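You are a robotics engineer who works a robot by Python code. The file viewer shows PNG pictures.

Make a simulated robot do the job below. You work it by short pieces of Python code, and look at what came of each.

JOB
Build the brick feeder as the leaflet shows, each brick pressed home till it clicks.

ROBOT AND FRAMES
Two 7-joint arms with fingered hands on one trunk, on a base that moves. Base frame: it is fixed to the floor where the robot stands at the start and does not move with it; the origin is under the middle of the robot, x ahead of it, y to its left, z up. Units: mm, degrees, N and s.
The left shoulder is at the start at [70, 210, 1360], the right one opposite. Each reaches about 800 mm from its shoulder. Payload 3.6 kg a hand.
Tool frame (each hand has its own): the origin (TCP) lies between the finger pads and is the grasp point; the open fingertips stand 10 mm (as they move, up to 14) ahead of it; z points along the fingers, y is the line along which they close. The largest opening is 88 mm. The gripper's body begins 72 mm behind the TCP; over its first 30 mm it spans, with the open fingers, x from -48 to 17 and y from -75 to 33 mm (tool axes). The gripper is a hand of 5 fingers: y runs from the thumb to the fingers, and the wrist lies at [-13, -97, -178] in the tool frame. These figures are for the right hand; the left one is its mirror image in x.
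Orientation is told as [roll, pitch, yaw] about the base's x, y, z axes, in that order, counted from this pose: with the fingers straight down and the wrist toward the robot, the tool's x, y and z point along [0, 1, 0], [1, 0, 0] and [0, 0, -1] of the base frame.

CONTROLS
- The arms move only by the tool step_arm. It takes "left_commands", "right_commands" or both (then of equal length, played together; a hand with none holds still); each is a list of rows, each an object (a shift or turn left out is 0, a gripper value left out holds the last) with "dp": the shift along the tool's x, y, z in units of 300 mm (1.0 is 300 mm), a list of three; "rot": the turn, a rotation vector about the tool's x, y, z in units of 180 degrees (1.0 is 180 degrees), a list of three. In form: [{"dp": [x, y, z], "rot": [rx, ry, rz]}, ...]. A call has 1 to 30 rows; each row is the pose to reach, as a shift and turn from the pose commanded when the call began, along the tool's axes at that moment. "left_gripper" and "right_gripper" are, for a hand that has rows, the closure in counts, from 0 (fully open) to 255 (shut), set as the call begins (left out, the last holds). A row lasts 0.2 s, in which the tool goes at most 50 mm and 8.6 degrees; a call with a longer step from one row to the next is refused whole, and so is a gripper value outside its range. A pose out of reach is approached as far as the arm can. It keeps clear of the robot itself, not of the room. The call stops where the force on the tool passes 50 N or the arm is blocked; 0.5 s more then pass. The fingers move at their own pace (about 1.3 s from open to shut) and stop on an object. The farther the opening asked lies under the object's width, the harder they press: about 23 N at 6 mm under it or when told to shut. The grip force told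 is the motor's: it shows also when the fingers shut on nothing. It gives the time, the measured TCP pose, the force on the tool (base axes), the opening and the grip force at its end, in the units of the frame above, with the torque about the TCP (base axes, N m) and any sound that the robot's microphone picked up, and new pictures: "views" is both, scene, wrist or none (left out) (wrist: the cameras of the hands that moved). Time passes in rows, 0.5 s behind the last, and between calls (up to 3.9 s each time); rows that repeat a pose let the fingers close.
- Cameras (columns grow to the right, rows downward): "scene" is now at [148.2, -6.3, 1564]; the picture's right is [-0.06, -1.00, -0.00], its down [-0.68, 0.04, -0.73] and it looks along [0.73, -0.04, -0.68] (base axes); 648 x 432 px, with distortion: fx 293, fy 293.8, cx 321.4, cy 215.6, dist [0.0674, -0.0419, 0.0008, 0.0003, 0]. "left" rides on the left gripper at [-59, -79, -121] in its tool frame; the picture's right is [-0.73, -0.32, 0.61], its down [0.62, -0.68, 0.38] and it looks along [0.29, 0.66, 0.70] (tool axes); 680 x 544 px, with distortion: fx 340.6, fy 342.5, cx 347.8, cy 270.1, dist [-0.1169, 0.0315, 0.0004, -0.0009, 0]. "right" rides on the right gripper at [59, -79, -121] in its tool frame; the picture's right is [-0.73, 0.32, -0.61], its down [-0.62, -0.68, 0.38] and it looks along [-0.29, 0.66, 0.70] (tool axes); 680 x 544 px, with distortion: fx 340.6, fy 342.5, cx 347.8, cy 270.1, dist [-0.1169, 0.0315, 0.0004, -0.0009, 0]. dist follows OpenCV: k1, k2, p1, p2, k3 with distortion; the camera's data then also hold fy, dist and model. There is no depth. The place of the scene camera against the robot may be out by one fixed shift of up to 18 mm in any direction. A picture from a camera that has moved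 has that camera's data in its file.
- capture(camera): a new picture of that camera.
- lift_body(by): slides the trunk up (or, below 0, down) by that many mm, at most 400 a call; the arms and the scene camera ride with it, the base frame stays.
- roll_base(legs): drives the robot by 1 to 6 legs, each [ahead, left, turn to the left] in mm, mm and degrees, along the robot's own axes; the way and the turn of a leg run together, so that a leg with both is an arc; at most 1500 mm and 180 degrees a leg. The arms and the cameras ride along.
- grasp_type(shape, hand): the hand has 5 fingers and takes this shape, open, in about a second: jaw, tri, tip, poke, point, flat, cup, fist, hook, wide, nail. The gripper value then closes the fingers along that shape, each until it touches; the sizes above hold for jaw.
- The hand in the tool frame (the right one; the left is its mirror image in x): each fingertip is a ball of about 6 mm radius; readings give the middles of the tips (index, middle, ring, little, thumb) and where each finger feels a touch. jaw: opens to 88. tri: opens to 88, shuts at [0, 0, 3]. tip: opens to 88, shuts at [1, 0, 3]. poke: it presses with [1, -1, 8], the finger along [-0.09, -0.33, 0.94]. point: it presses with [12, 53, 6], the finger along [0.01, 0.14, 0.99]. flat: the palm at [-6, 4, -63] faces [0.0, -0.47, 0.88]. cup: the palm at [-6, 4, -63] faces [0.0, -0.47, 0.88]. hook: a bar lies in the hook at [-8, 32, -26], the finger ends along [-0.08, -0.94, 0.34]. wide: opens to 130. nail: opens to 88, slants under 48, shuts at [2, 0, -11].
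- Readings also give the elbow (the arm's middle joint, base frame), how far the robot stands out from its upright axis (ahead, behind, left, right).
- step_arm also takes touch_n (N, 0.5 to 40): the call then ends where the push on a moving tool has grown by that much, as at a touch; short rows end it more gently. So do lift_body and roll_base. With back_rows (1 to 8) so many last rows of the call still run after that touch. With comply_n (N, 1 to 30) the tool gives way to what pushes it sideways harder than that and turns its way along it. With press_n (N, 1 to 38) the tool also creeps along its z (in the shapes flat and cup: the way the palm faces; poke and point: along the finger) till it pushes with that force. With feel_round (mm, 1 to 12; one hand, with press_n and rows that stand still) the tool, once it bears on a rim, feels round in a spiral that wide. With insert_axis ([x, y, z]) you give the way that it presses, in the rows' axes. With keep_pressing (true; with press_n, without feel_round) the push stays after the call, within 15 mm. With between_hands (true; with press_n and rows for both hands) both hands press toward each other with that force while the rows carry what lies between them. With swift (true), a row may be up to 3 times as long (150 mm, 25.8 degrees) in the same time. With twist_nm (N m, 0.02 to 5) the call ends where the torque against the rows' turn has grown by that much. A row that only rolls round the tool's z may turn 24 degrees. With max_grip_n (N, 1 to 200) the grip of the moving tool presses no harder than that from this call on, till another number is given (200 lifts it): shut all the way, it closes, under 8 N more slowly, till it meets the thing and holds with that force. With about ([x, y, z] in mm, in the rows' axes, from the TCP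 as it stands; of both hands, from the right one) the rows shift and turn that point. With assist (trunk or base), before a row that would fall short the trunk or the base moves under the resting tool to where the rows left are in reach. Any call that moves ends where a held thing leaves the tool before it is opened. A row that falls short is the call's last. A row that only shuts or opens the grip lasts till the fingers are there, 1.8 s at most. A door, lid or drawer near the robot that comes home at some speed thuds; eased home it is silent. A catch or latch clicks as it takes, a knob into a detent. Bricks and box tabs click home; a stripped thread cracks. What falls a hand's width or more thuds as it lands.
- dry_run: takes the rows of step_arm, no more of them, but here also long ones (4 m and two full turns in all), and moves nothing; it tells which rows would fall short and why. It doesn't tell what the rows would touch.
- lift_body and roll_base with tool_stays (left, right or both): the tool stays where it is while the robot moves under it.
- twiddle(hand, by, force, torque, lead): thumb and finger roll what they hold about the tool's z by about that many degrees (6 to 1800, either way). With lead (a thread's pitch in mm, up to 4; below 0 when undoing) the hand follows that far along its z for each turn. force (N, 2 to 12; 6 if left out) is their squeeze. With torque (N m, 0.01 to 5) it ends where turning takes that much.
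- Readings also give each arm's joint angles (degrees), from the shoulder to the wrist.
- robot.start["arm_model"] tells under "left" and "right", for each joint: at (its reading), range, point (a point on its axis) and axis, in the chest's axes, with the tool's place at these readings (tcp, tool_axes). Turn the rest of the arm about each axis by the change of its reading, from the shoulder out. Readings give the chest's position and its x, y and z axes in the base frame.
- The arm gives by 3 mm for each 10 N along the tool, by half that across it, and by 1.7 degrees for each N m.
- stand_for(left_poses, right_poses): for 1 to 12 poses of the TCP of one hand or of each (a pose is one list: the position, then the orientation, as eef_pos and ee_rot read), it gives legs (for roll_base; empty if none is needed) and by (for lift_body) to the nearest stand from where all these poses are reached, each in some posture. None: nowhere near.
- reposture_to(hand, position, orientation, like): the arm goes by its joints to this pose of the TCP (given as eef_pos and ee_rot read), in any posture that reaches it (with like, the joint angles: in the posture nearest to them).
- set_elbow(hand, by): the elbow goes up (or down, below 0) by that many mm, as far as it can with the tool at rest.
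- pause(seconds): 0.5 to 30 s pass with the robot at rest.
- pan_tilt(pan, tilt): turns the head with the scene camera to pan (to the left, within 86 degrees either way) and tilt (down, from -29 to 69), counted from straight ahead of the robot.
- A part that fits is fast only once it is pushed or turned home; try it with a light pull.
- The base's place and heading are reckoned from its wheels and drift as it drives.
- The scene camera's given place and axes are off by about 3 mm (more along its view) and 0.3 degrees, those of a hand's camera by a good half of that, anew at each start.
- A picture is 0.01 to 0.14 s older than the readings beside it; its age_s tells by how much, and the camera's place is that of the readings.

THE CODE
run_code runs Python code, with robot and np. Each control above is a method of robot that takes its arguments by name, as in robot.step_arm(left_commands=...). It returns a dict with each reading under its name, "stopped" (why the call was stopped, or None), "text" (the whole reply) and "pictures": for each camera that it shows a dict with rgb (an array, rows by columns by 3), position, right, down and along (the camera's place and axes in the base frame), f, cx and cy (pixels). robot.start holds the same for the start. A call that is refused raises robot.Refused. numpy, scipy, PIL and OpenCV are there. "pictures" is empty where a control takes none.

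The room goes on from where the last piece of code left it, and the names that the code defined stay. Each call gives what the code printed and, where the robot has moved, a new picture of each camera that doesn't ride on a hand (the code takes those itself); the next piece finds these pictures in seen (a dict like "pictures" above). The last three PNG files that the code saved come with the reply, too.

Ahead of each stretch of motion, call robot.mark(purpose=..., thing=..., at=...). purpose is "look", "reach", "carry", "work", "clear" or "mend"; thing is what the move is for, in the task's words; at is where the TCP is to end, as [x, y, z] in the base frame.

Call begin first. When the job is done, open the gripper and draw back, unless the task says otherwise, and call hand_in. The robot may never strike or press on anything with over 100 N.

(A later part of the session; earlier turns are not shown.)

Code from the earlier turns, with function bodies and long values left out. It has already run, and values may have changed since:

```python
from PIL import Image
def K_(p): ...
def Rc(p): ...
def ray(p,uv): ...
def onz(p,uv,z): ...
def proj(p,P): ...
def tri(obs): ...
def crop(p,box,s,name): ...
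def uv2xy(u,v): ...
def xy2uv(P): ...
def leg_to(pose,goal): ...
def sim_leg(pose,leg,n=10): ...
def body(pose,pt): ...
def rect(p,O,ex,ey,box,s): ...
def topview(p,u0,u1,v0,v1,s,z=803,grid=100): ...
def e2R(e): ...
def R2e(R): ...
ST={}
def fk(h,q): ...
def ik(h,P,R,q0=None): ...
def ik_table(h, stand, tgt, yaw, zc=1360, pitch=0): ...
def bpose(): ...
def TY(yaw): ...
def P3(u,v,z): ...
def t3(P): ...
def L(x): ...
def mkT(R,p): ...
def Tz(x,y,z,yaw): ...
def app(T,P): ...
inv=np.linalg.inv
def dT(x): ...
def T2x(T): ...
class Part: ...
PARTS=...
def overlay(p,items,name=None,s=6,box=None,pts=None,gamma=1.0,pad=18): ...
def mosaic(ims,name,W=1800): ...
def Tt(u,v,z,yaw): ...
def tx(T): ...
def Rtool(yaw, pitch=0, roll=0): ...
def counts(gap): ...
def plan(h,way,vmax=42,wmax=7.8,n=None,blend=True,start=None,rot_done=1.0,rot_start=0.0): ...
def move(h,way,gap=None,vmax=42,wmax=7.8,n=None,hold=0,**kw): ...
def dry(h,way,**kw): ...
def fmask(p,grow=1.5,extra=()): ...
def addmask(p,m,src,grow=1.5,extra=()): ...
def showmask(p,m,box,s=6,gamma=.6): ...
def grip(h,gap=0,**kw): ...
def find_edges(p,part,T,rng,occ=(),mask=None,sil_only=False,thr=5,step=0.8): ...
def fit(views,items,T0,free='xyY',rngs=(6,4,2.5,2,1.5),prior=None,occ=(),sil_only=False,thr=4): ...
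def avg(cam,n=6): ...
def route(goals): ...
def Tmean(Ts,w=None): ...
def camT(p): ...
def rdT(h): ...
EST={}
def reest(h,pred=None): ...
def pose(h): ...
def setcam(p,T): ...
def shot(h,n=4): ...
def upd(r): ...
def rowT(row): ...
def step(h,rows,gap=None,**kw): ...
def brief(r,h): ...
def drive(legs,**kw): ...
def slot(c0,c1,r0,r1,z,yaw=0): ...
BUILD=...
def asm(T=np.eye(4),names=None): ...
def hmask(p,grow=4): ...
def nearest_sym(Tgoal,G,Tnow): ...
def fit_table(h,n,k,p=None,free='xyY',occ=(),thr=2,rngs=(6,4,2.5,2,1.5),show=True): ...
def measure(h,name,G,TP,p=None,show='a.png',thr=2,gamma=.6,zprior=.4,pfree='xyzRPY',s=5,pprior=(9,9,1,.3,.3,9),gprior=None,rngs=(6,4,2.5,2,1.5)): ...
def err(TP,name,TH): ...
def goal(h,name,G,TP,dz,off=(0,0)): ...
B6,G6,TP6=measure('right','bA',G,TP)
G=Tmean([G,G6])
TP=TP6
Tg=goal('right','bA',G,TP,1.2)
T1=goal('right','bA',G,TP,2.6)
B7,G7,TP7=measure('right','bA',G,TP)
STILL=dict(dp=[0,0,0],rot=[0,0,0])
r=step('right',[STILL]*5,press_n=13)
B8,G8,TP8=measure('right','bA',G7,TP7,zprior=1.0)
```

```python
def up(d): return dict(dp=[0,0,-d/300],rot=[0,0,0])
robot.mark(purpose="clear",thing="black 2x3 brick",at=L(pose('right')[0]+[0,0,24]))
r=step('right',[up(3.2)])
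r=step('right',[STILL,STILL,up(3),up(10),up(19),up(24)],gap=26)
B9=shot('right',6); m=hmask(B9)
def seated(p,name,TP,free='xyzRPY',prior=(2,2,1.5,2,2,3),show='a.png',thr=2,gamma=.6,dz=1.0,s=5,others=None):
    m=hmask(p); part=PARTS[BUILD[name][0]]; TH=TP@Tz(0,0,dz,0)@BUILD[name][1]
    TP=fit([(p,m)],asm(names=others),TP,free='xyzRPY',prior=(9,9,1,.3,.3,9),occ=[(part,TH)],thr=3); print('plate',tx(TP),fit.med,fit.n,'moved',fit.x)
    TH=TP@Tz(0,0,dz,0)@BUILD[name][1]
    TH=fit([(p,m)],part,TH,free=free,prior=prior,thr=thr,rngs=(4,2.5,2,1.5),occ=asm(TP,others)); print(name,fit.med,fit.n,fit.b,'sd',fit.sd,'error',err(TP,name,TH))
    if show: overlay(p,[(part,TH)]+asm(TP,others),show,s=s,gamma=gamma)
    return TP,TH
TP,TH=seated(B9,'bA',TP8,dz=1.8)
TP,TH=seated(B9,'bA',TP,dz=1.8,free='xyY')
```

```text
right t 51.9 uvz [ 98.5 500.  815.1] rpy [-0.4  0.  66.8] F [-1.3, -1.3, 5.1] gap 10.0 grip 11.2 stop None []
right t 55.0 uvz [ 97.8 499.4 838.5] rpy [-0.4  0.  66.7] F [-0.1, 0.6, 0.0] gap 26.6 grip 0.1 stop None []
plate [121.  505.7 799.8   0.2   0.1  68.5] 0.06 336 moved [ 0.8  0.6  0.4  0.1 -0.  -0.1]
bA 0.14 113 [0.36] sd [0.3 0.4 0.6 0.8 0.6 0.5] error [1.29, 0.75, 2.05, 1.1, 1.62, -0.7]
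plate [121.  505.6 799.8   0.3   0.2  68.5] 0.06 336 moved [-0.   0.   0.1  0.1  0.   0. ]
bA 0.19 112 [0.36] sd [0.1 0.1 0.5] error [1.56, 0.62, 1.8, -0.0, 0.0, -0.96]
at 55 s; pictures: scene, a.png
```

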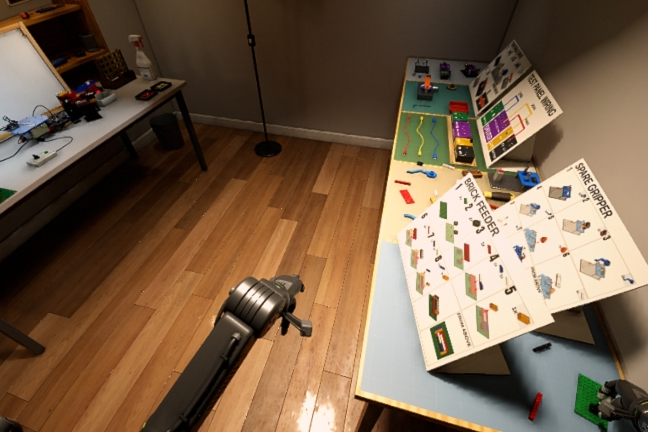

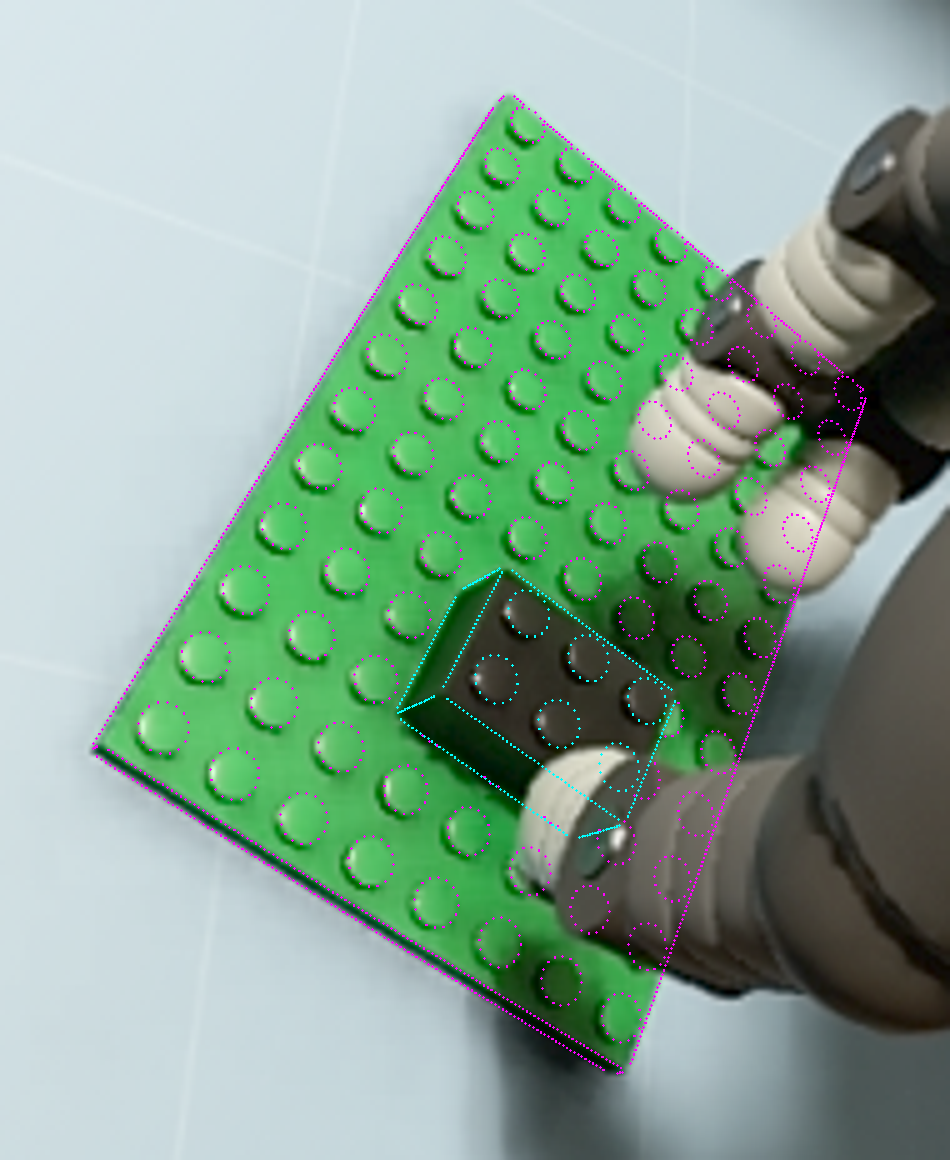

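```python
robot.mark(purpose="mend",thing="black 2x3 brick",at=L(pose('right')[0]))
r=upd(robot.grasp_type(shape='nail',hand='right')); reest('right',EST['right']); brief(r,'right'); print(ST['right_fingertips'])
r=grip('right',27); print(ST['right_fingertips'])
B10=shot('right',6); SB=shot('scene')
tp=proj(B10,app(B10['tcp'],B10['tips'][[0,4]]))
mosaic([overlay(B10,[(PARTS['b23'],TH)],s=7,box=(270,220,440,410),pts=tp,gamma=.7),Image.fromarray(SB['rgb']).crop((570,370,648,432)).resize((624,496),Image.BICUBIC)],'a.png',W=1900)
```

```text
right t 55.9 uvz [ 97.4 499.2 838.2] rpy [-0.3  0.1 66.7] F [-0.3, -0.5, 0.2] gap 78.0 grip 0.1 stop None []
[[0.8, 48.7, 1.8], [-7.3, -2.6, -36.1], [-20.8, -6.7, -47.0], [-31.1, -6.9, -52.6], [0.3, -49.2, 2.2]]
right t 58.0 uvz [ 97.1 499.1 838. ] rpy [-0.3  0.1 66.8] F [-0.14, -0.07, 0.12] gap 28.3 grip 0.0 stop None []
[[0.6, 18.9, -11.1], [-6.8, -3.8, -40.0], [-20.8, -6.7, -47.0], [-30.1, -6.6, -51.9], [0.9, -21.0, -11.1]]
at 58 s; pictures: scene, a.png
```

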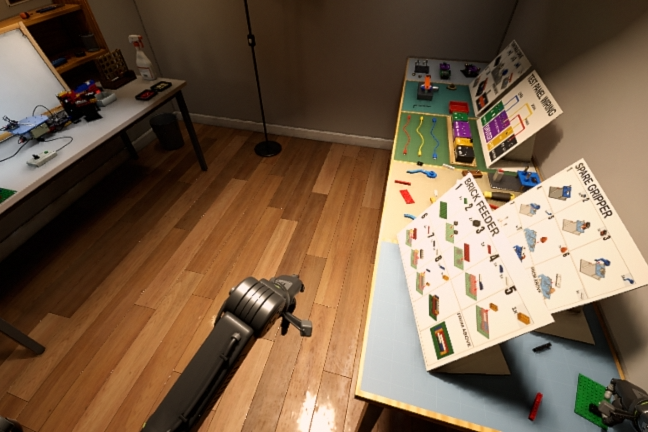

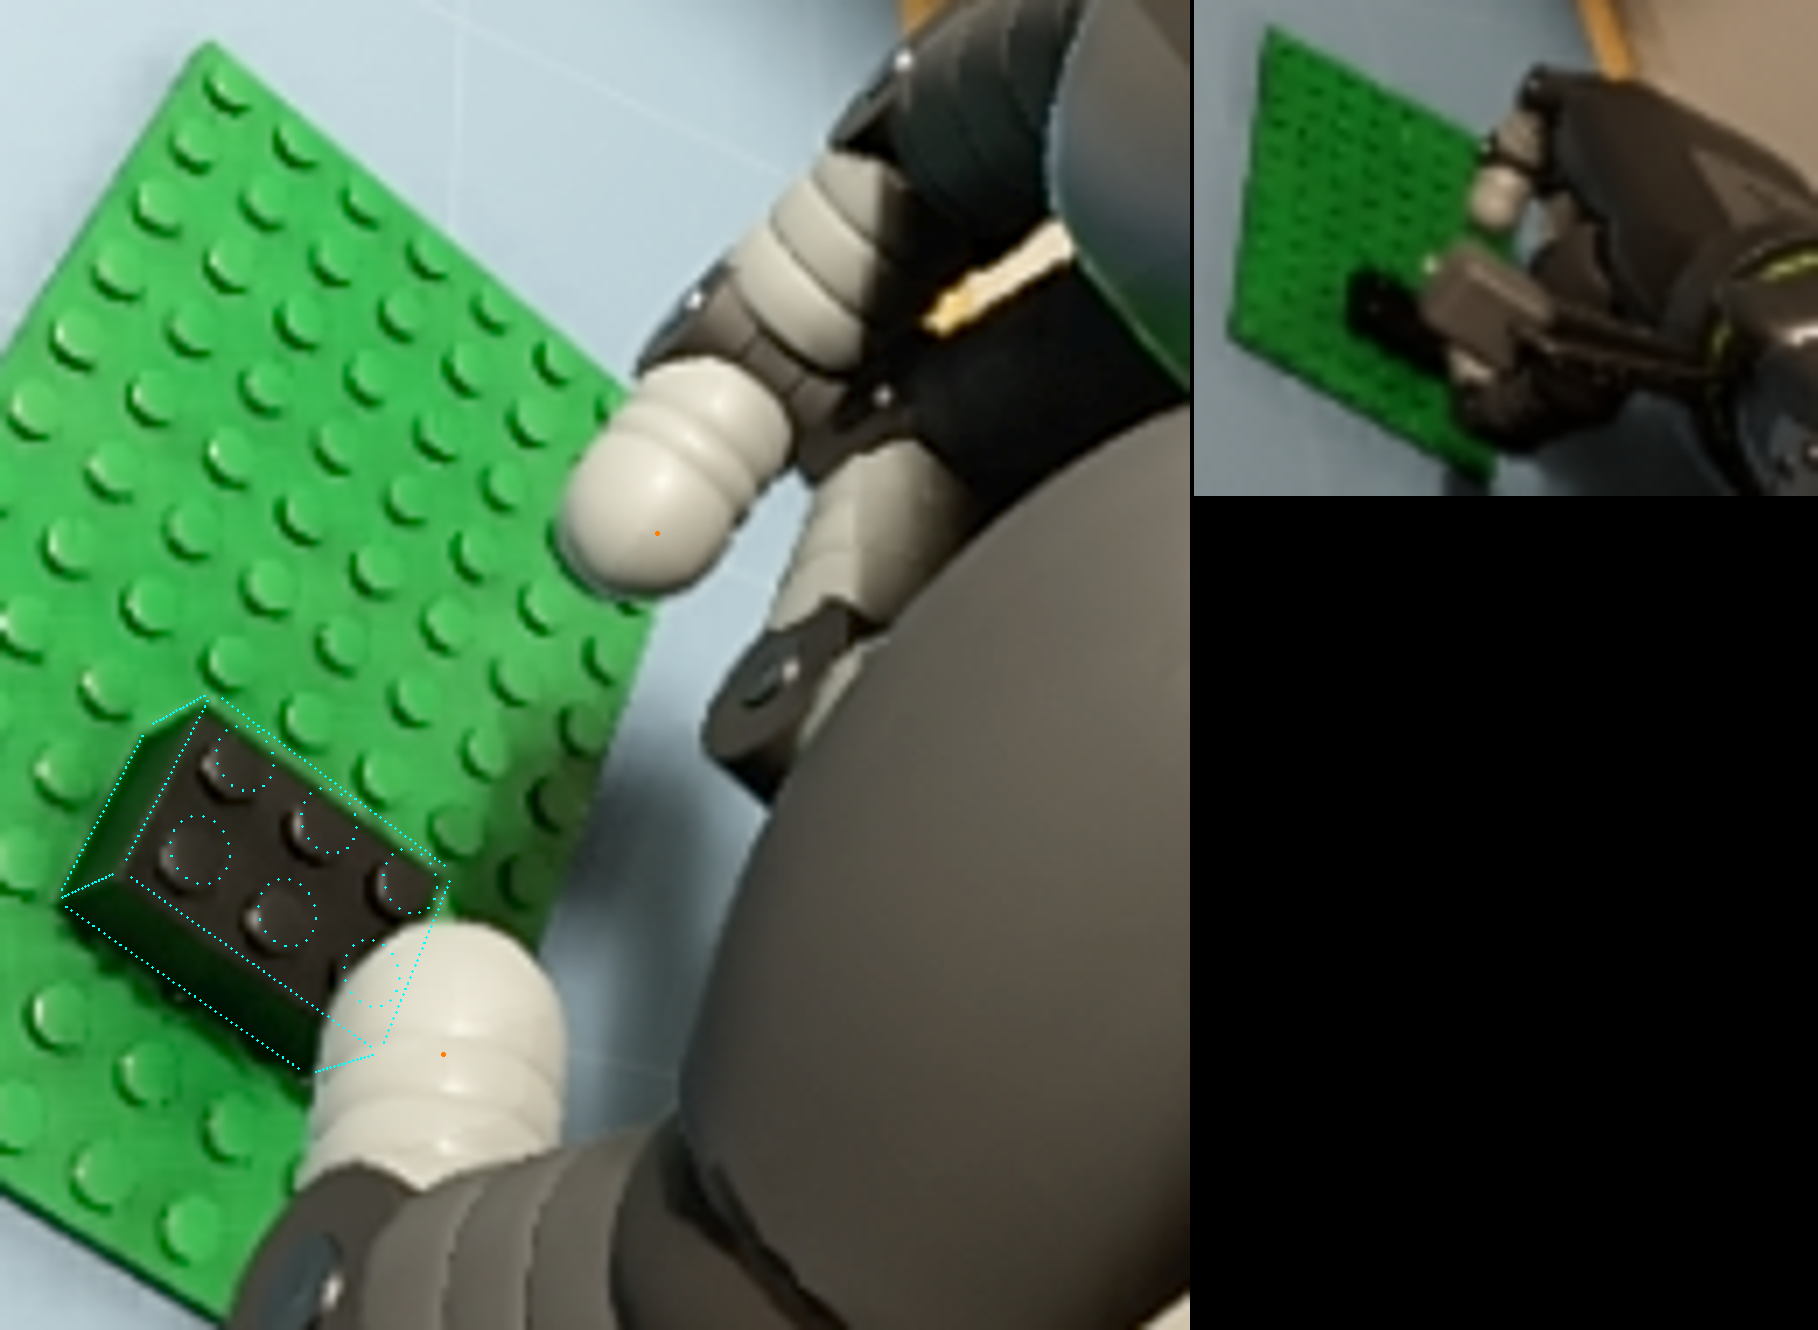

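```python
TP,TH=seated(B10,'bA',TP,dz=1.8,free='xyY',show=None)
yaw=(tx(TH)[5]+90)%180; Rg=Rtool(yaw)
c=TH[:3,3].copy()-Rg[:,0]*0.7+Rg[:,1]*0.5
robot.mark(purpose="mend",thing="black 2x3 brick",at=L([c[0],c[1],802]))
r=move('right',[([c[0],c[1],822],Rg),([c[0],c[1],808],Rg)],vmax=12)
r=step('right',[up(-d) for d in (2,4,6,8,10,12)],touch_n=1.5); print(ST['right_fingertips'],ST.get('right_touch'))
B11=shot('right',6)
TP1,TH1=seated(B11,'bA',TP,dz=1.8,free='xyY',s=6); print('plate top in tool',app(inv(B11['tcp'])@TP1,[-24,-4,3.2]))
```

```text
plate [120.3 505.2 799.6   0.3   0.3  68.4] 0.06 335 moved [-0.8  0.1 -0.3  0.   0.1 -0. ]
bA 0.16 127 [0.34] sd [0.1 0.1 0.4] error [1.6, 0.64, 1.8, -0.0, 0.0, -0.64]
right t 59.4 uvz [ 98.9 501.4 807.3] rpy [-0.  -0.1 67.8] F [-0.5, -0.1, -0.9] gap 27.4 grip 0.0 stop None []
right t 61.1 uvz [100.5 502.  800.6] rpy [-0.  -0.2 67.8] F [1.1, 0.6, 0.9] gap 27.2 grip 0.0 stop stopped in row 6 (right hand): the force on the tool changed by as much as was asked; the commanded pose now lies on the row's line, as far along as the tool got ["stopped in row 6 (right hand): the force on the tool changed by as much as was asked; the commanded pose now lies on the row's line, as far along as the tool got"]
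[[2.5, 19.7, -11.1], [-6.3, -3.6, -39.0], [-20.8, -6.7, -47.0], [-30.1, -6.6, -51.9], [1.8, -19.6, -12.7]] [[1.4, 15.8, -4.8], None, None, None, None]
plate [121.1 506.1 799.8   0.2   0.3  68.5] 0.14 350 moved [ 1.1 -0.5  0.2 -0.1 -0.   0.1]
bA 0.23 96 [0.46] sd [0.1 0.1 0.5] error [1.66, 0.63, 1.8, -0.0, 0.0, -0.8]
plate top in tool [-0.3 -3.3 -2.5]
at 61 s; pictures: scene, a.png
```

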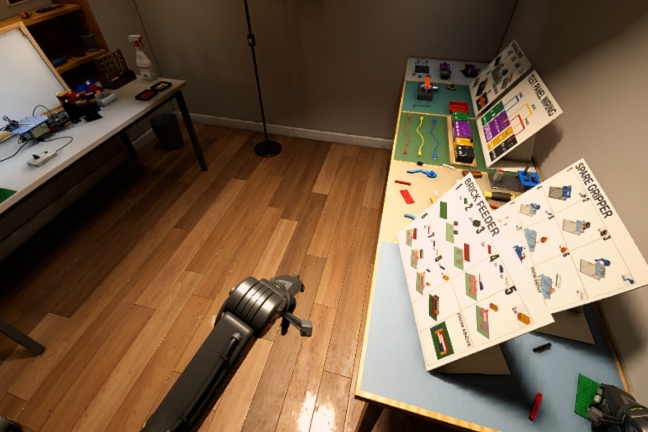

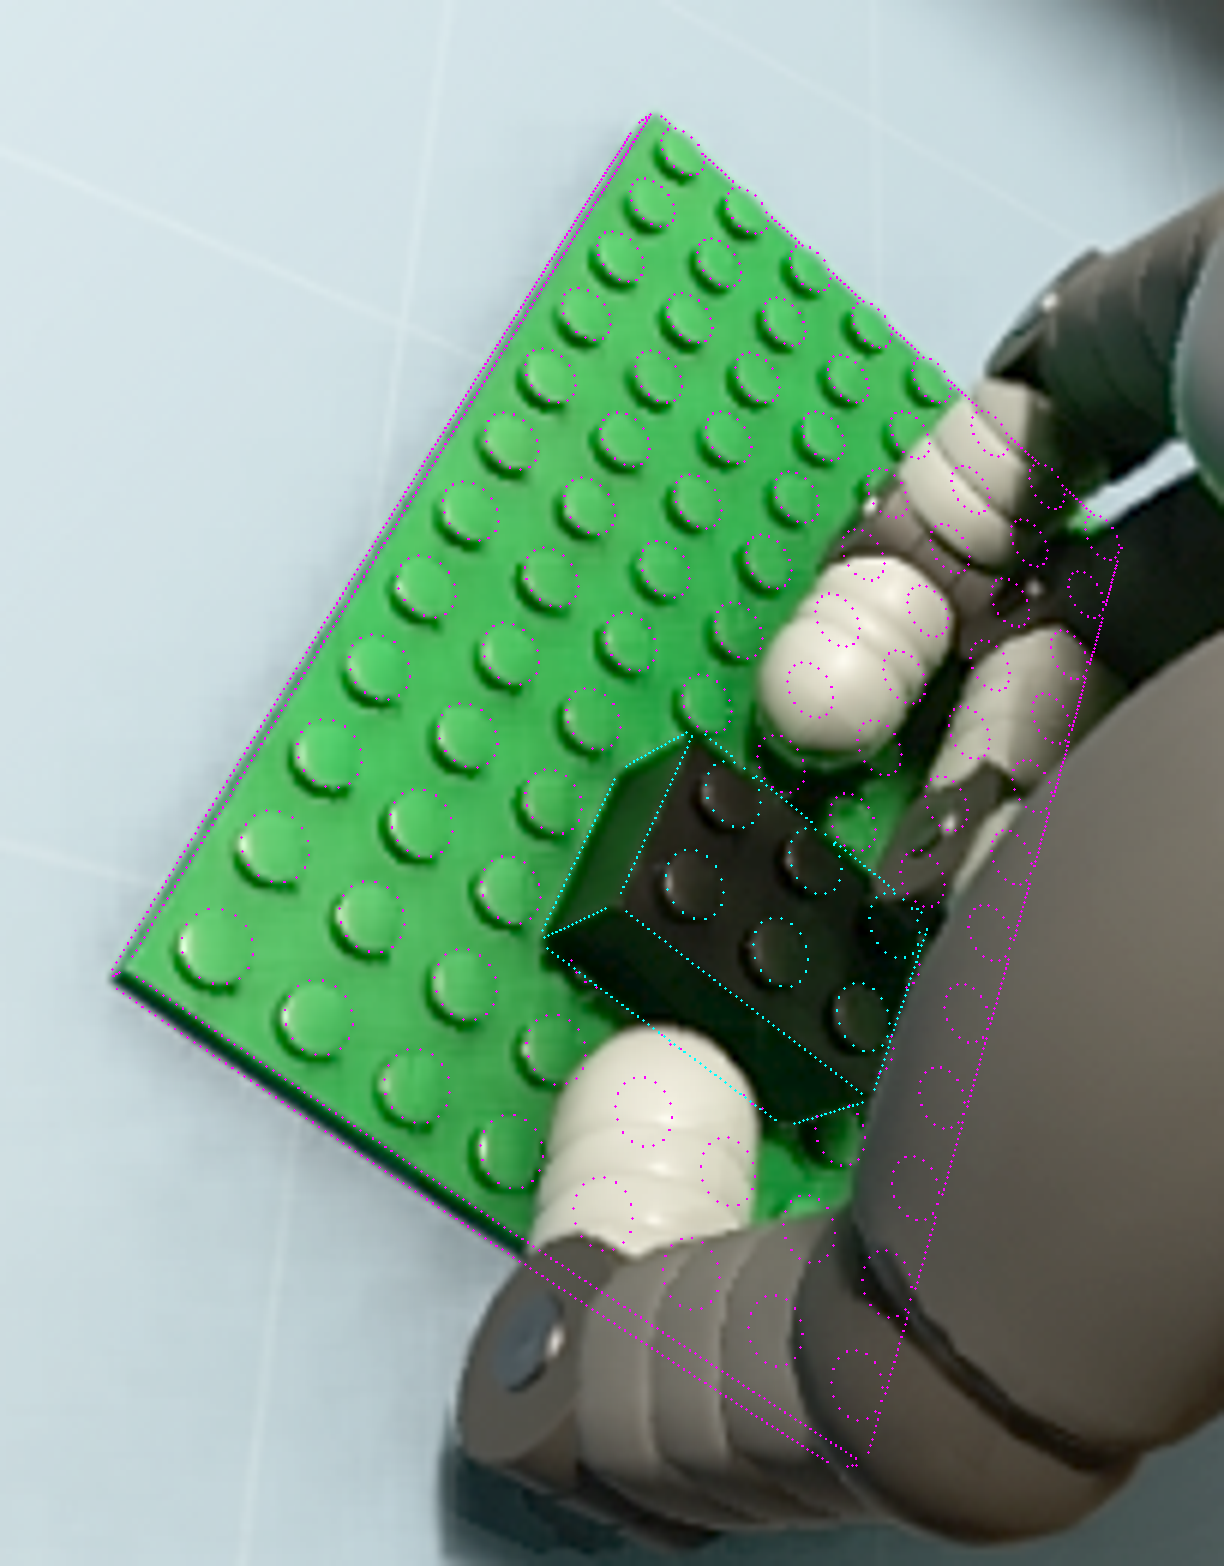

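```python
TP=TP1
r=step('right',[dict(dp=[0,0,-2.7/300],rot=[0,0,0]),dict(dp=[-1.0/300,-2.5/300,-2.7/300],rot=[0,0,0])])
r=grip('right',0,max_grip_n=11); print(ST['right_fingertips'],ST.get('right_touch'))
B12=shot('right',6)
TP,TH=seated(B12,'bA',TP,dz=1.8,s=6,prior=(2,2,.3,2,2,3)); print('brick in tool',T2x(inv(B12['tcp'])@TH))
```

```text
right t 61.9 uvz [ 97.5 501.5 802.8] rpy [-0.  -0.2 67.8] F [0.4, -0.4, -0.1] gap 26.9 grip 0.0 stop None []
right t 63.8 uvz [ 97.4 501.2 802.5] rpy [-0.  -0.2 67.8] F [0.11, -0.12, 0.21] gap 10.5 grip 10.6 stop None []
[[2.9, 10.3, -9.9], [-6.5, -2.4, -45.9], [-20.4, -5.9, -51.1], [-30.4, -6.9, -56.3], [2.2, -14.4, -12.1]] [[1.1, 6.1, -7.6], None, None, None, [0.8, -9.6, -8.4]]
plate [120.9 503.5 800.1   0.2   0.3  70.5] 0.18 384 moved [-1.1  2.4  0.2 -0.   0.   1.9]
bA 0.17 68 [0.48] sd [0.1 0.2 0.2 1.  0.6 0.6] error [-0.06, 0.24, 1.79, 0.56, 1.08, 0.03]
brick in tool [   1.9   -1.2   -2.6 -178.5    0.7   -2.7]
at 64 s; pictures: scene, a.png
```

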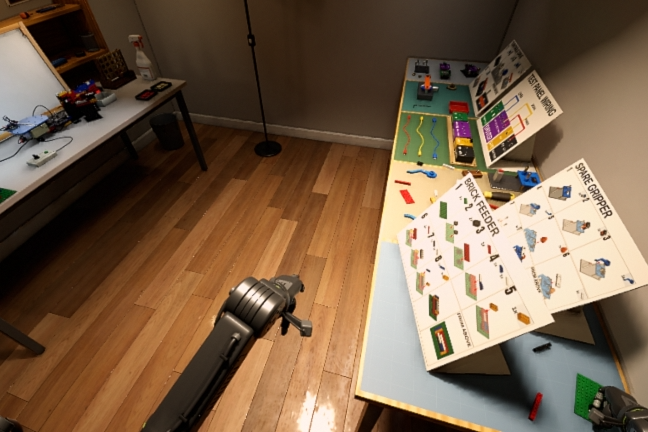

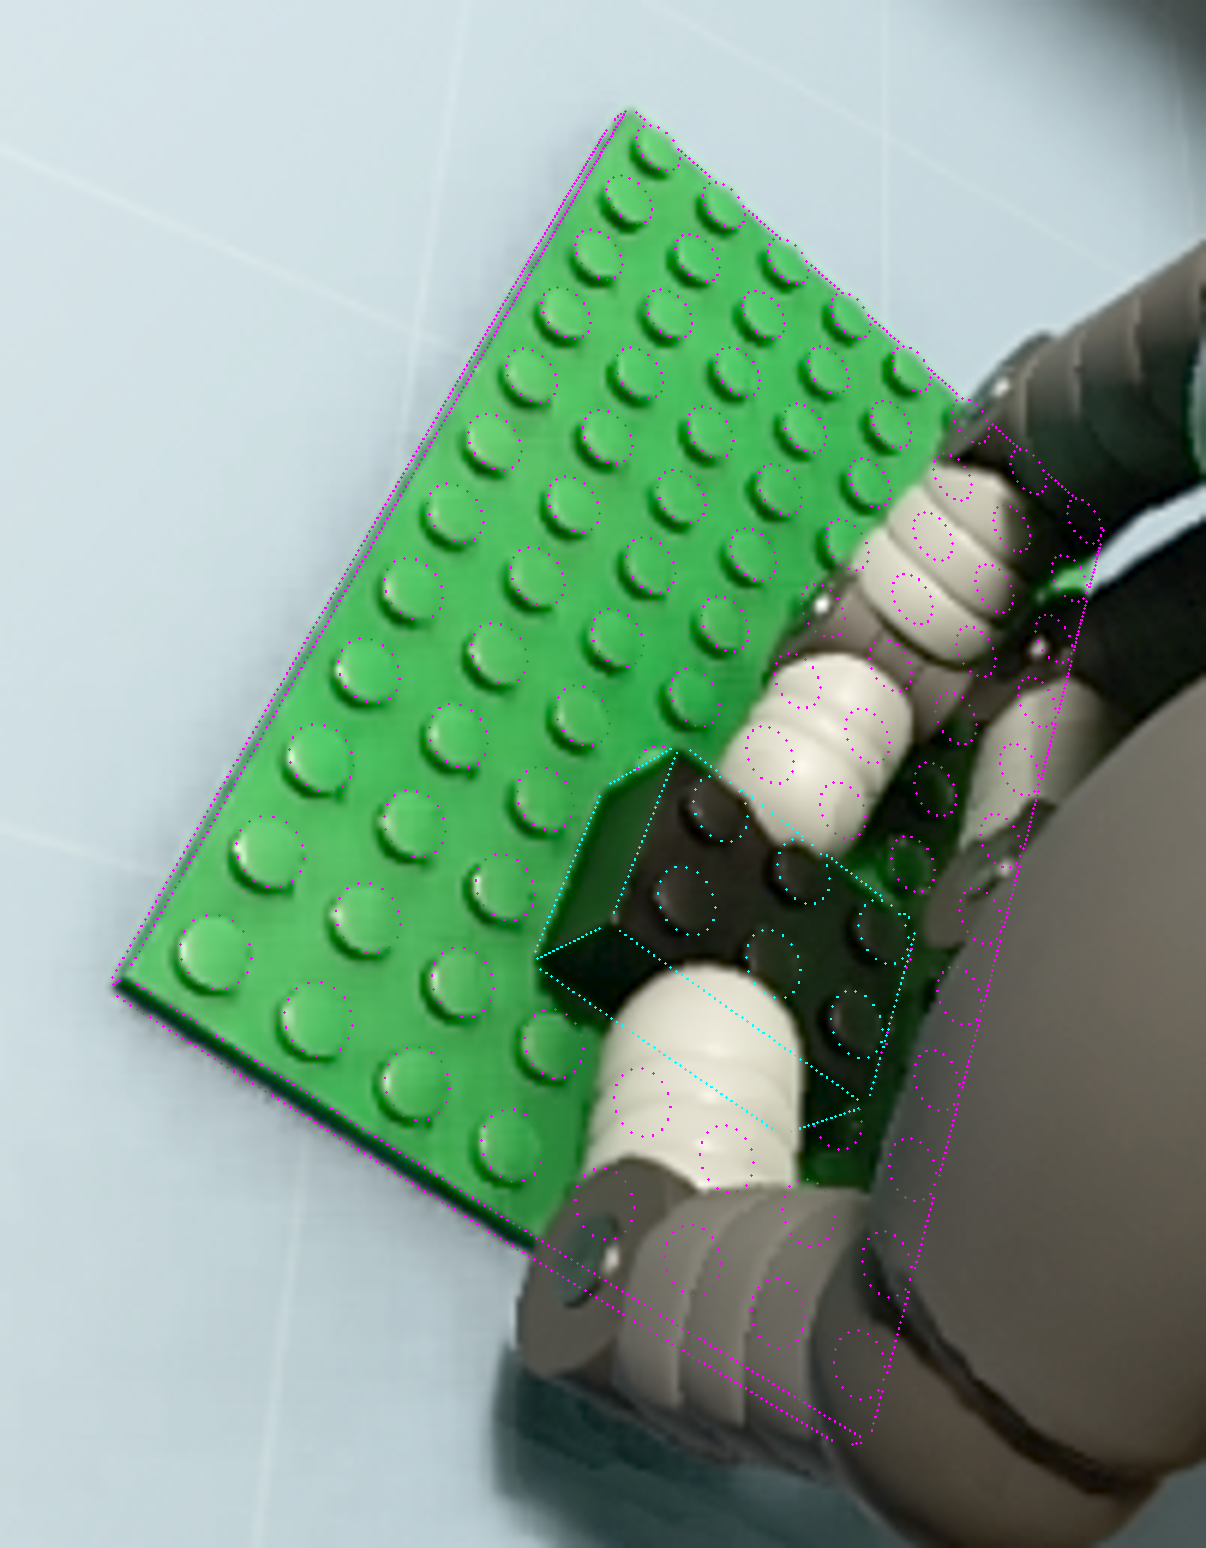

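```python
robot.mark(purpose="work",thing="black 2x3 brick",at=L(pose('right')[0]-[0,0,1.8]))
r=step('right',[STILL]*6,press_n=14); print(ST['right_wrist_force'],ST['right_fingertips'],ST.get('right_touch'))
B13=shot('right',6)
TP,TH=seated(B13,'bA',TP,dz=0.9,s=6,prior=(.2,.2,2,.5,.5,1)); print('brick in tool',T2x(inv(B13['tcp'])@TH))
```

```text
right t 65.1 uvz [ 96.9 501.4 799.7] rpy [-0.1 -0.5 67.7] F [-1.42, -1.67, 9.97] gap 13.1 grip 10.7 stop None []
[-2.7, -2.7, 13.9] [[3.5, 9.6, -11.1], [-7.2, -2.2, -48.9], [-21.9, -3.6, -55.6], [-30.4, -4.0, -58.4], [2.2, -14.4, -12.1]] [[0.4, 6.9, -7.1], None, None, None, [-0.2, -9.9, -8.0]]
plate [120.1 504.8 800.    0.2   0.3  67.9] 0.06 263 moved [-0.4 -1.5 -0.   0.   0.1 -2.5]
bA 0.19 65 [0.44] sd [0.1 0.1 0.2 0.3 0.3 0.4] error [0.02, 0.04, 0.99, 0.08, 0.04, -0.21]
brick in tool [   1.6   -1.1   -4.7 -179.2    0.3   -0. ]
at 65 s; pictures: scene, a.png
```

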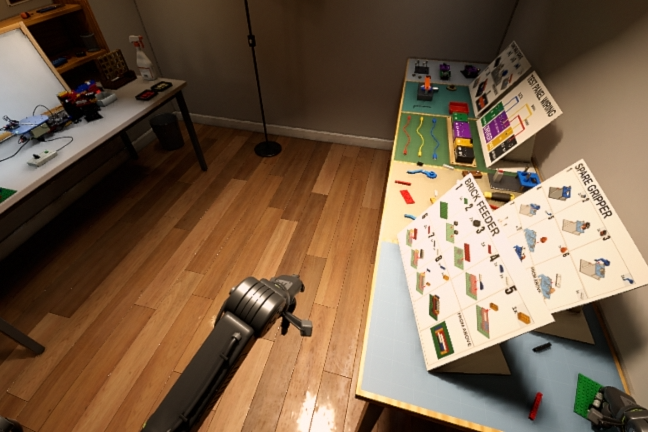

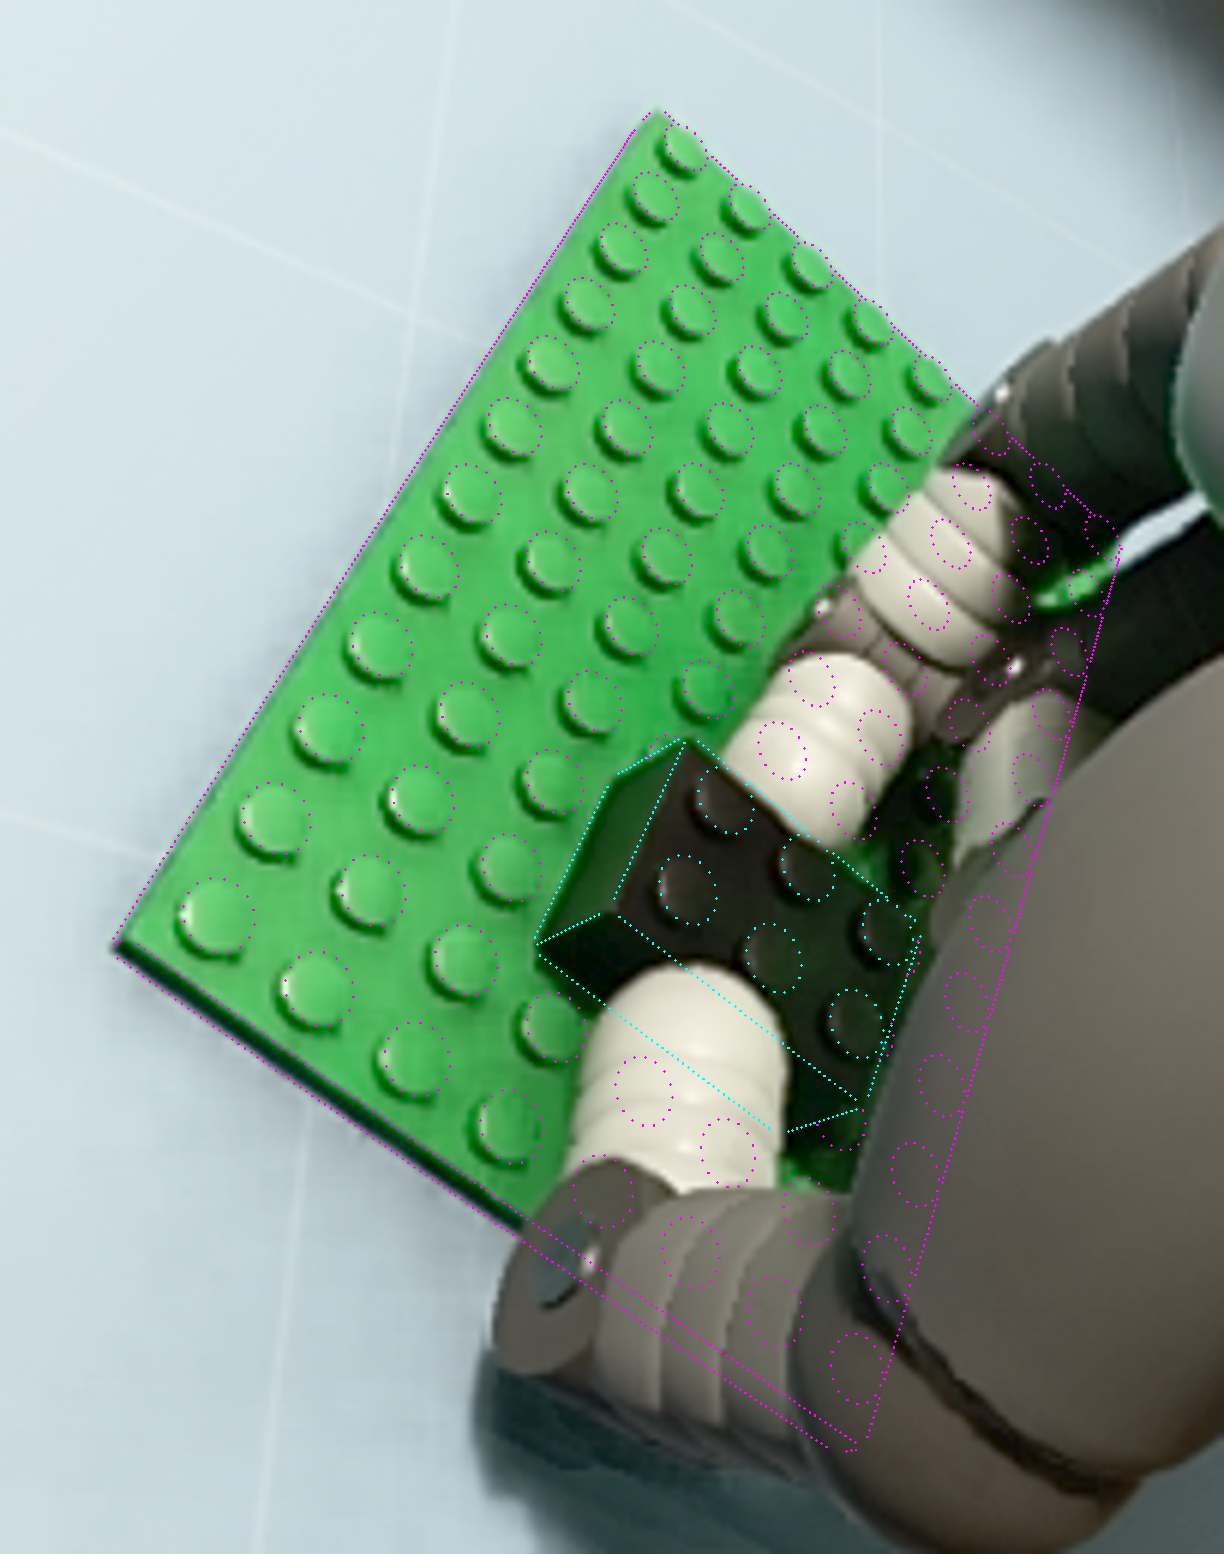

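```python
robot.mark(purpose="work",thing="black 2x3 brick",at=L(pose('right')[0]+[0,0,10]))
r=step('right',[up(3),up(6),up(7),up(13),up(20),up(22)],gap=24)
B14=shot('right',6)
TP,TH=seated(B14,'bA',TP,dz=1.0,s=5,prior=(1,1,1,1,1,2)); print('brick in tool',T2x(inv(B14['tcp'])@TH))
```

```text
right t 66.9 uvz [ 97.3 501.2 815.1] rpy [ 0.  -0.1 67.7] F [0.5, 0.0, 0.0] gap 24.3 grip 0.1 stop None []
plate [119.8 504.5 799.5   0.2   0.3  68. ] 0.06 278 moved [-0.3  0.2 -0.5  0.  -0.1  0. ]
bA 0.12 114 [0.38] sd [0.2 0.3 0.4 0.6 0.4 0.4] error [-0.13, 0.03, 1.13, 0.19, 0.17, -0.51]
brick in tool [   1.4   -2.    11.1 -179.4    0.4    0.3]
at 67 s; pictures: scene, a.png
```

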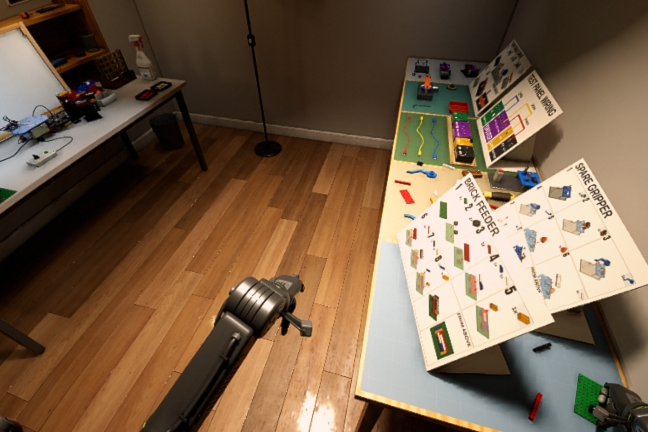

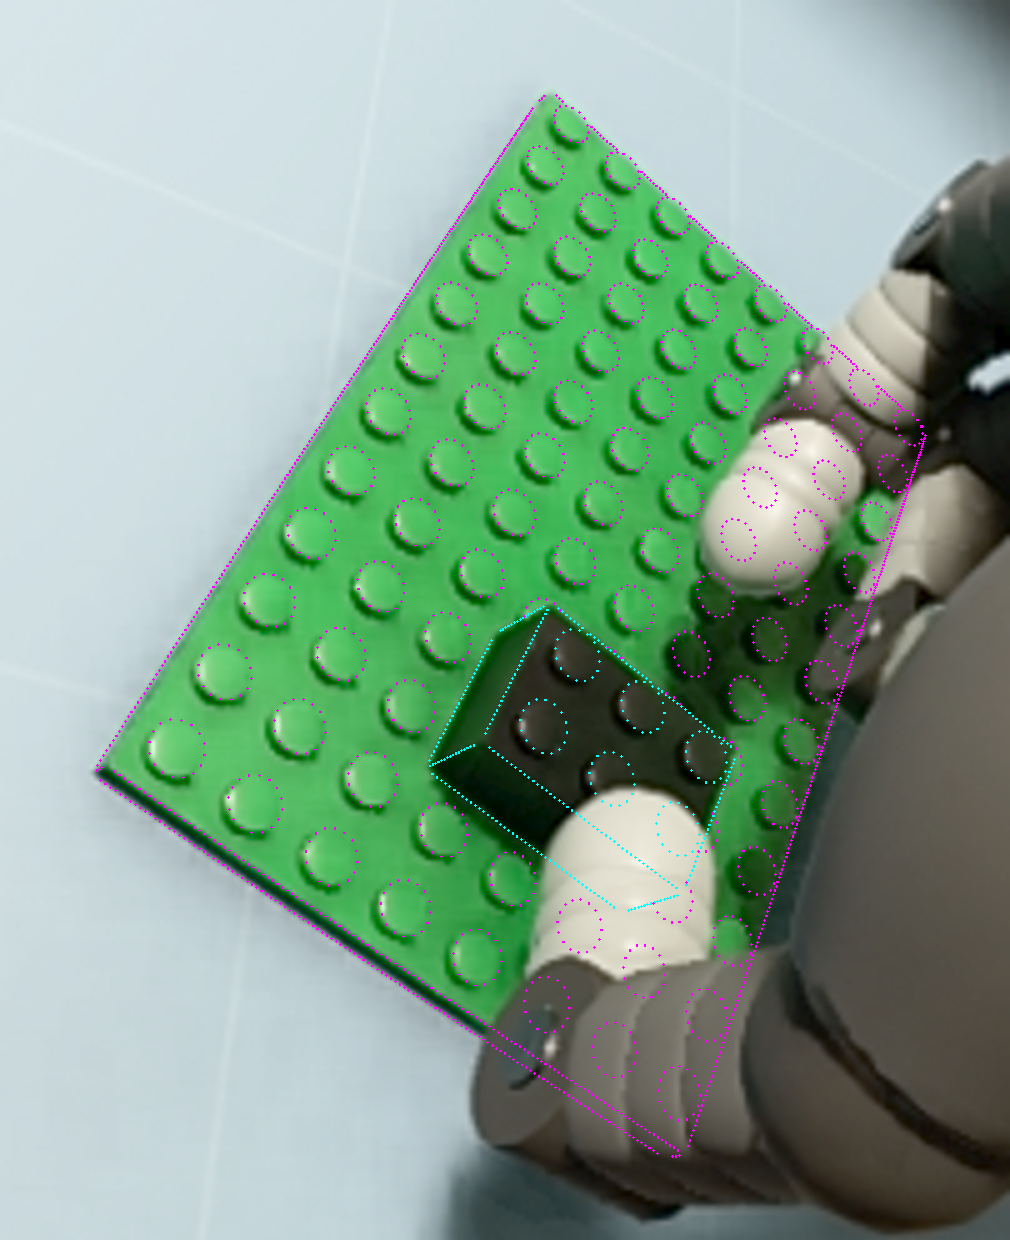

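```python
r=step('right',[dict(dp=[0,-1.2/300,1.5/300],rot=[0,0,0])]*3,gap=0); print(ST['right_fingertips'],ST.get('right_touch'))
r=step('right',[STILL]*7,press_n=20); print(ST['right_wrist_force'],ST['right_fingertips'],ST.get('right_touch'))
B15=shot('right',6)
TP,TH=seated(B15,'bA',TP,dz=0.5,s=6,prior=(.2,.2,2,.5,.5,1)); print('brick in tool',T2x(inv(B15['tcp'])@TH))
```

```text
right t 68.2 uvz [ 96.4 500.9 813.8] rpy [ 0.  -0.1 67.7] F [-0.09, 0.27, -0.45] gap 0.0 grip 0.0 stop None []
[[4.4, 4.3, -9.4], [-7.2, -2.0, -40.1], [-20.8, -5.5, -47.2], [-31.5, -6.3, -51.9], [2.1, -9.2, -12.1]] None
right t 70.2 uvz [ 97.  500.8 808.3] rpy [ 0.1 -0.6 67.8] F [0.38, -2.25, 14.81] gap 0.0 grip 10.8 stop None []
[-0.3, -2.6, 19.8] [[3.6, 1.8, -11.8], [-7.8, -1.7, -49.7], [-21.3, -3.7, -55.2], [-31.1, -4.8, -58.9], [1.6, -5.2, -13.1]] [None, None, None, None, [2.7, -4.3, -7.8]]
plate [120.1 504.9 799.2   0.3   0.2  67.9] 0.06 295 moved [ 0.4 -0.3 -0.3  0.1 -0.1 -0. ]
bA 0.19 92 [0.41] sd [0.1 0.1 0.2 0.3 0.3 0.4] error [0.05, 0.09, 0.01, -0.28, 0.07, 0.05]
brick in tool [   1.    -1.     5.8 -179.2   -0.1   -0.2]
at 70 s; pictures: scene, a.png
```

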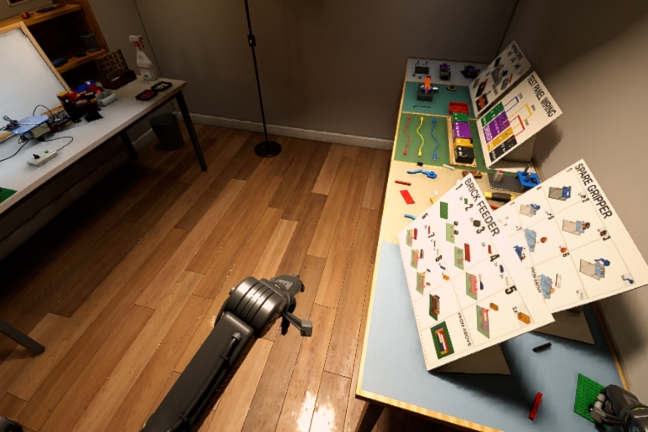

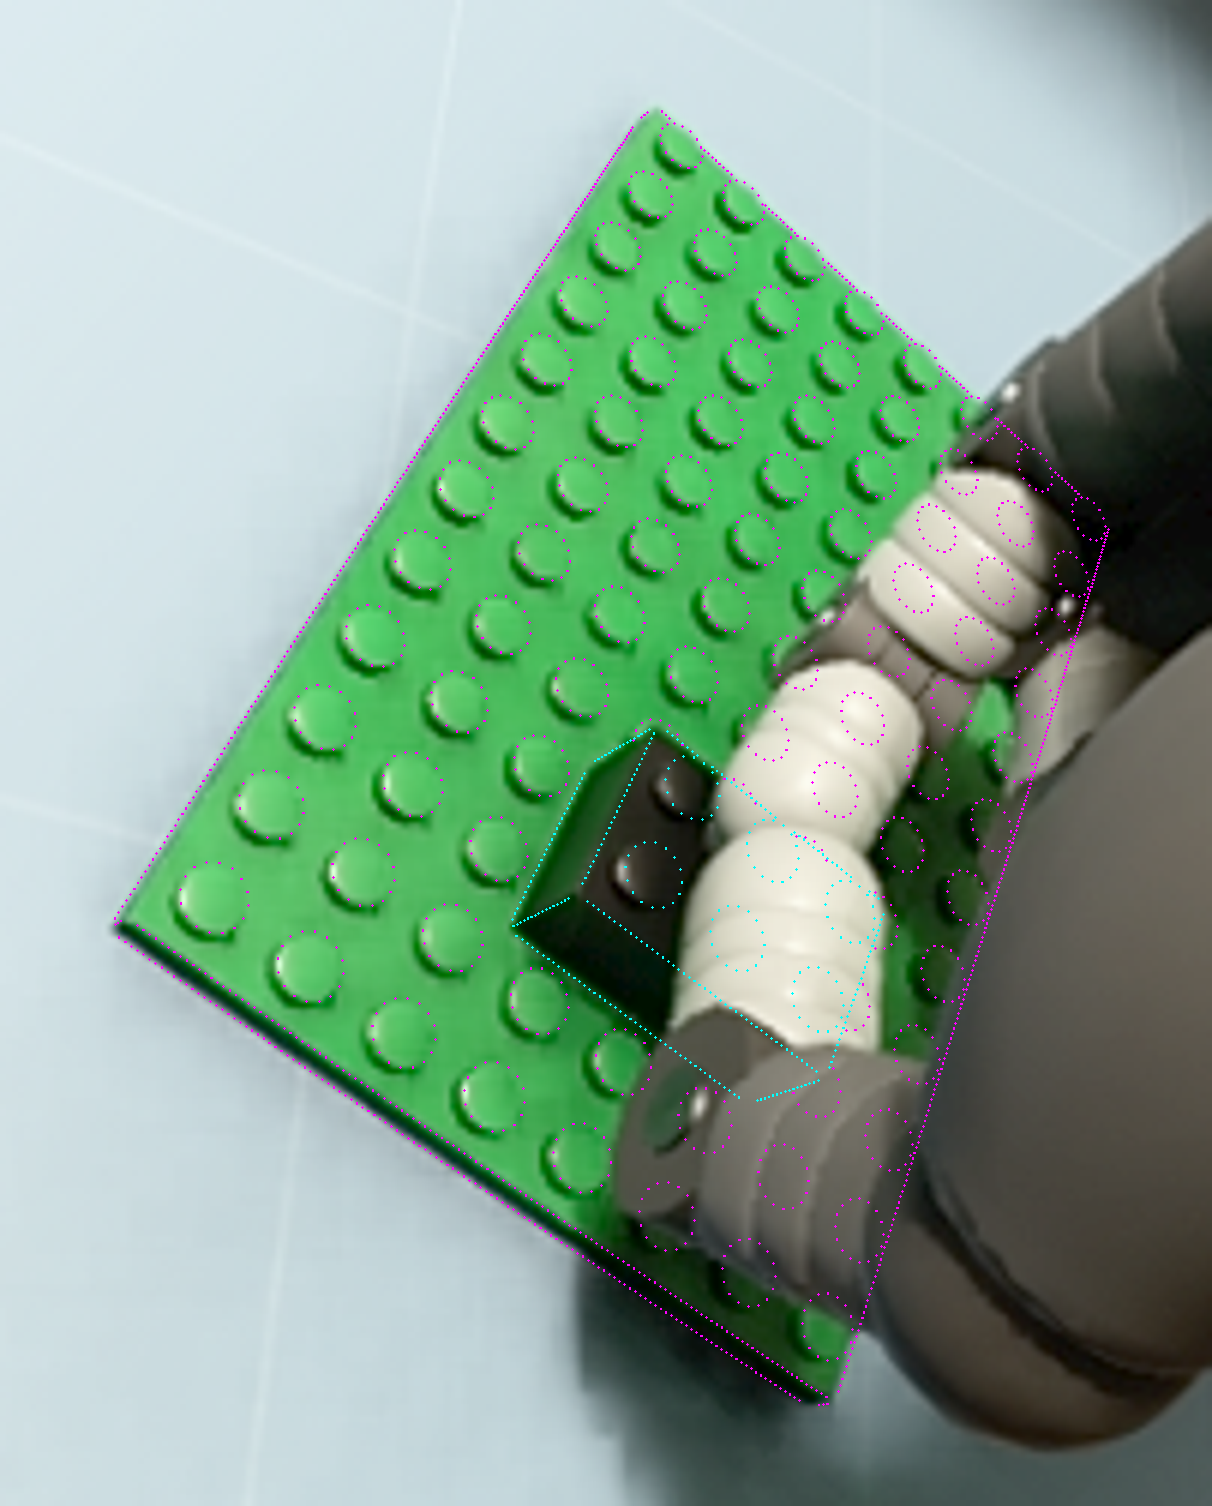

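```python
print(r['text']); print([k for k in r.keys()])
```

```text
time: 70.2
left_eef_pos: [302.4, 536.9, 964.5]
left_ee_rot: [0.0, 0.0, 32.4]
left_wrist_force: [-0.7, -0.2, -0.1]
left_mean force: [0.14, -0.02, 0.14]
left_moment: [0.01, 0.03, -0.01]
left_finger_gap: 87.7
left_grasp_force: 0.0
left_shape: jaw
left_fingertips: [[-4.9, 48.7, 2.4], [9.1, 50.3, 2.9], [23.2, 50.2, 0.2], [35.5, 47.9, -15.4], [0.1, -49.2, 0.5]]
left_joint angles: [-6.5, 12.6, -14.4, 122.1, -1.0, -77.3, 19.3]
left_elbow: [-60.5, 431.4, 1060.5]
right_eef_pos: [682.1, -12.6, 808.4]
right_ee_rot: [0.1, -0.5, 11.5]
right_wrist_force: [-0.3, -2.6, 19.8]
right_mean force: [0.38, -2.25, 14.81]
right_moment: [0.03, 0.09, 0.0]
right_finger_gap: 0.0
right_grasp_force: 10.8
right_shape: nail
right_fingertips: [[3.6, 1.8, -11.8], [-7.8, -1.7, -49.7], [-21.3, -3.7, -55.2], [-31.1, -4.8, -58.9], [1.6, -5.2, -13.1]]
right_touch: [-, -, -, -, [2.7, -4.3, -7.8]]
right_joint angles: [7.3, 49.4, -30.2, 62.0, 32.4, -23.0, 37.2]
right_elbow: [366.6, -133.6, 1156.3]
right joints allow a turn about the tool's z of: [100.0, -10.0]
trunk travel left (down, up): [-896.0, 44.0]
robot x, y, heading: [35.2, 168.3, 32.2]
stands out: [492.0, 267.0, 332.0, 556.0]
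chest position: [31.5, 168.1, 1360.7]
chest axes: [[0.8442, 0.5361, 0.0008], [-0.5361, 0.8442, -0.0008], [-0.0011, 0.0002, 1.0]]
head pan, tilt: [14.9, 45.0]
['stopped', 'text', 'time', 'left_eef_pos', 'left_ee_rot', 'left_wrist_force', 'left_mean force', 'left_moment', 'left_finger_gap', 'left_grasp_force', 'left_shape', 'left_fingertips', 'left_joint angles', 'left_elbow', 'right_eef_pos', 'right_ee_rot', 'right_wrist_force', 'right_mean force', 'right_moment', 'right_finger_gap', 'right_grasp_force', 'right_shape', 'right_fingertips', 'right_touch', 'right_joint angles', 'right_elbow', "right joints allow a turn about the tool's z of", 'trunk travel left (down, up)', 'robot x, y, heading', 'stands out', 'chest position', 'chest axes', 'head pan, tilt', 'pictures']
at 70 s; pictures: none, as the robot has not moved
```

```python
r=step('right',[STILL]*6,press_n=30); print(ST['right_wrist_force'],ST['right_fingertips'],ST.get('right_touch'))
B16=shot('right',6)
TP,TH=seated(B16,'bA',TP,dz=0.0,s=6,prior=(.2,.2,2,2,2,1)); print('brick in tool',T2x(inv(B16['tcp'])@TH))
```

```text
right t 71.6 uvz [ 98.  501.7 806.8] rpy [ 0.1 -0.7 67.7] F [0.29, -3.85, 25.81] gap 0.3 grip 11.3 stop None ['heard: click']
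[0.2, -5.5, 29.7] [[4.6, 2.0, -13.1], [-7.8, -1.7, -49.7], [-21.3, -3.7, -55.2], [-31.1, -4.0, -59.0], [1.9, -7.2, -12.6]] [None, None, None, None, [1.6, -5.0, -8.0]]
plate [121.  505.1 798.9   0.3   0.2  67.9] 0.06 298 moved [ 0.9  0.1 -0.4  0.  -0.   0. ]
bA 0.14 85 [0.38] sd [0.1 0.1 0.2 0.8 0.6 0.4] error [-0.02, 0.01, -0.3, 0.66, 0.36, -0.14]
brick in tool [   1.5   -1.5    5.  -178.7    0.9   -0.1]
at 72 s; pictures: scene, a.png
```

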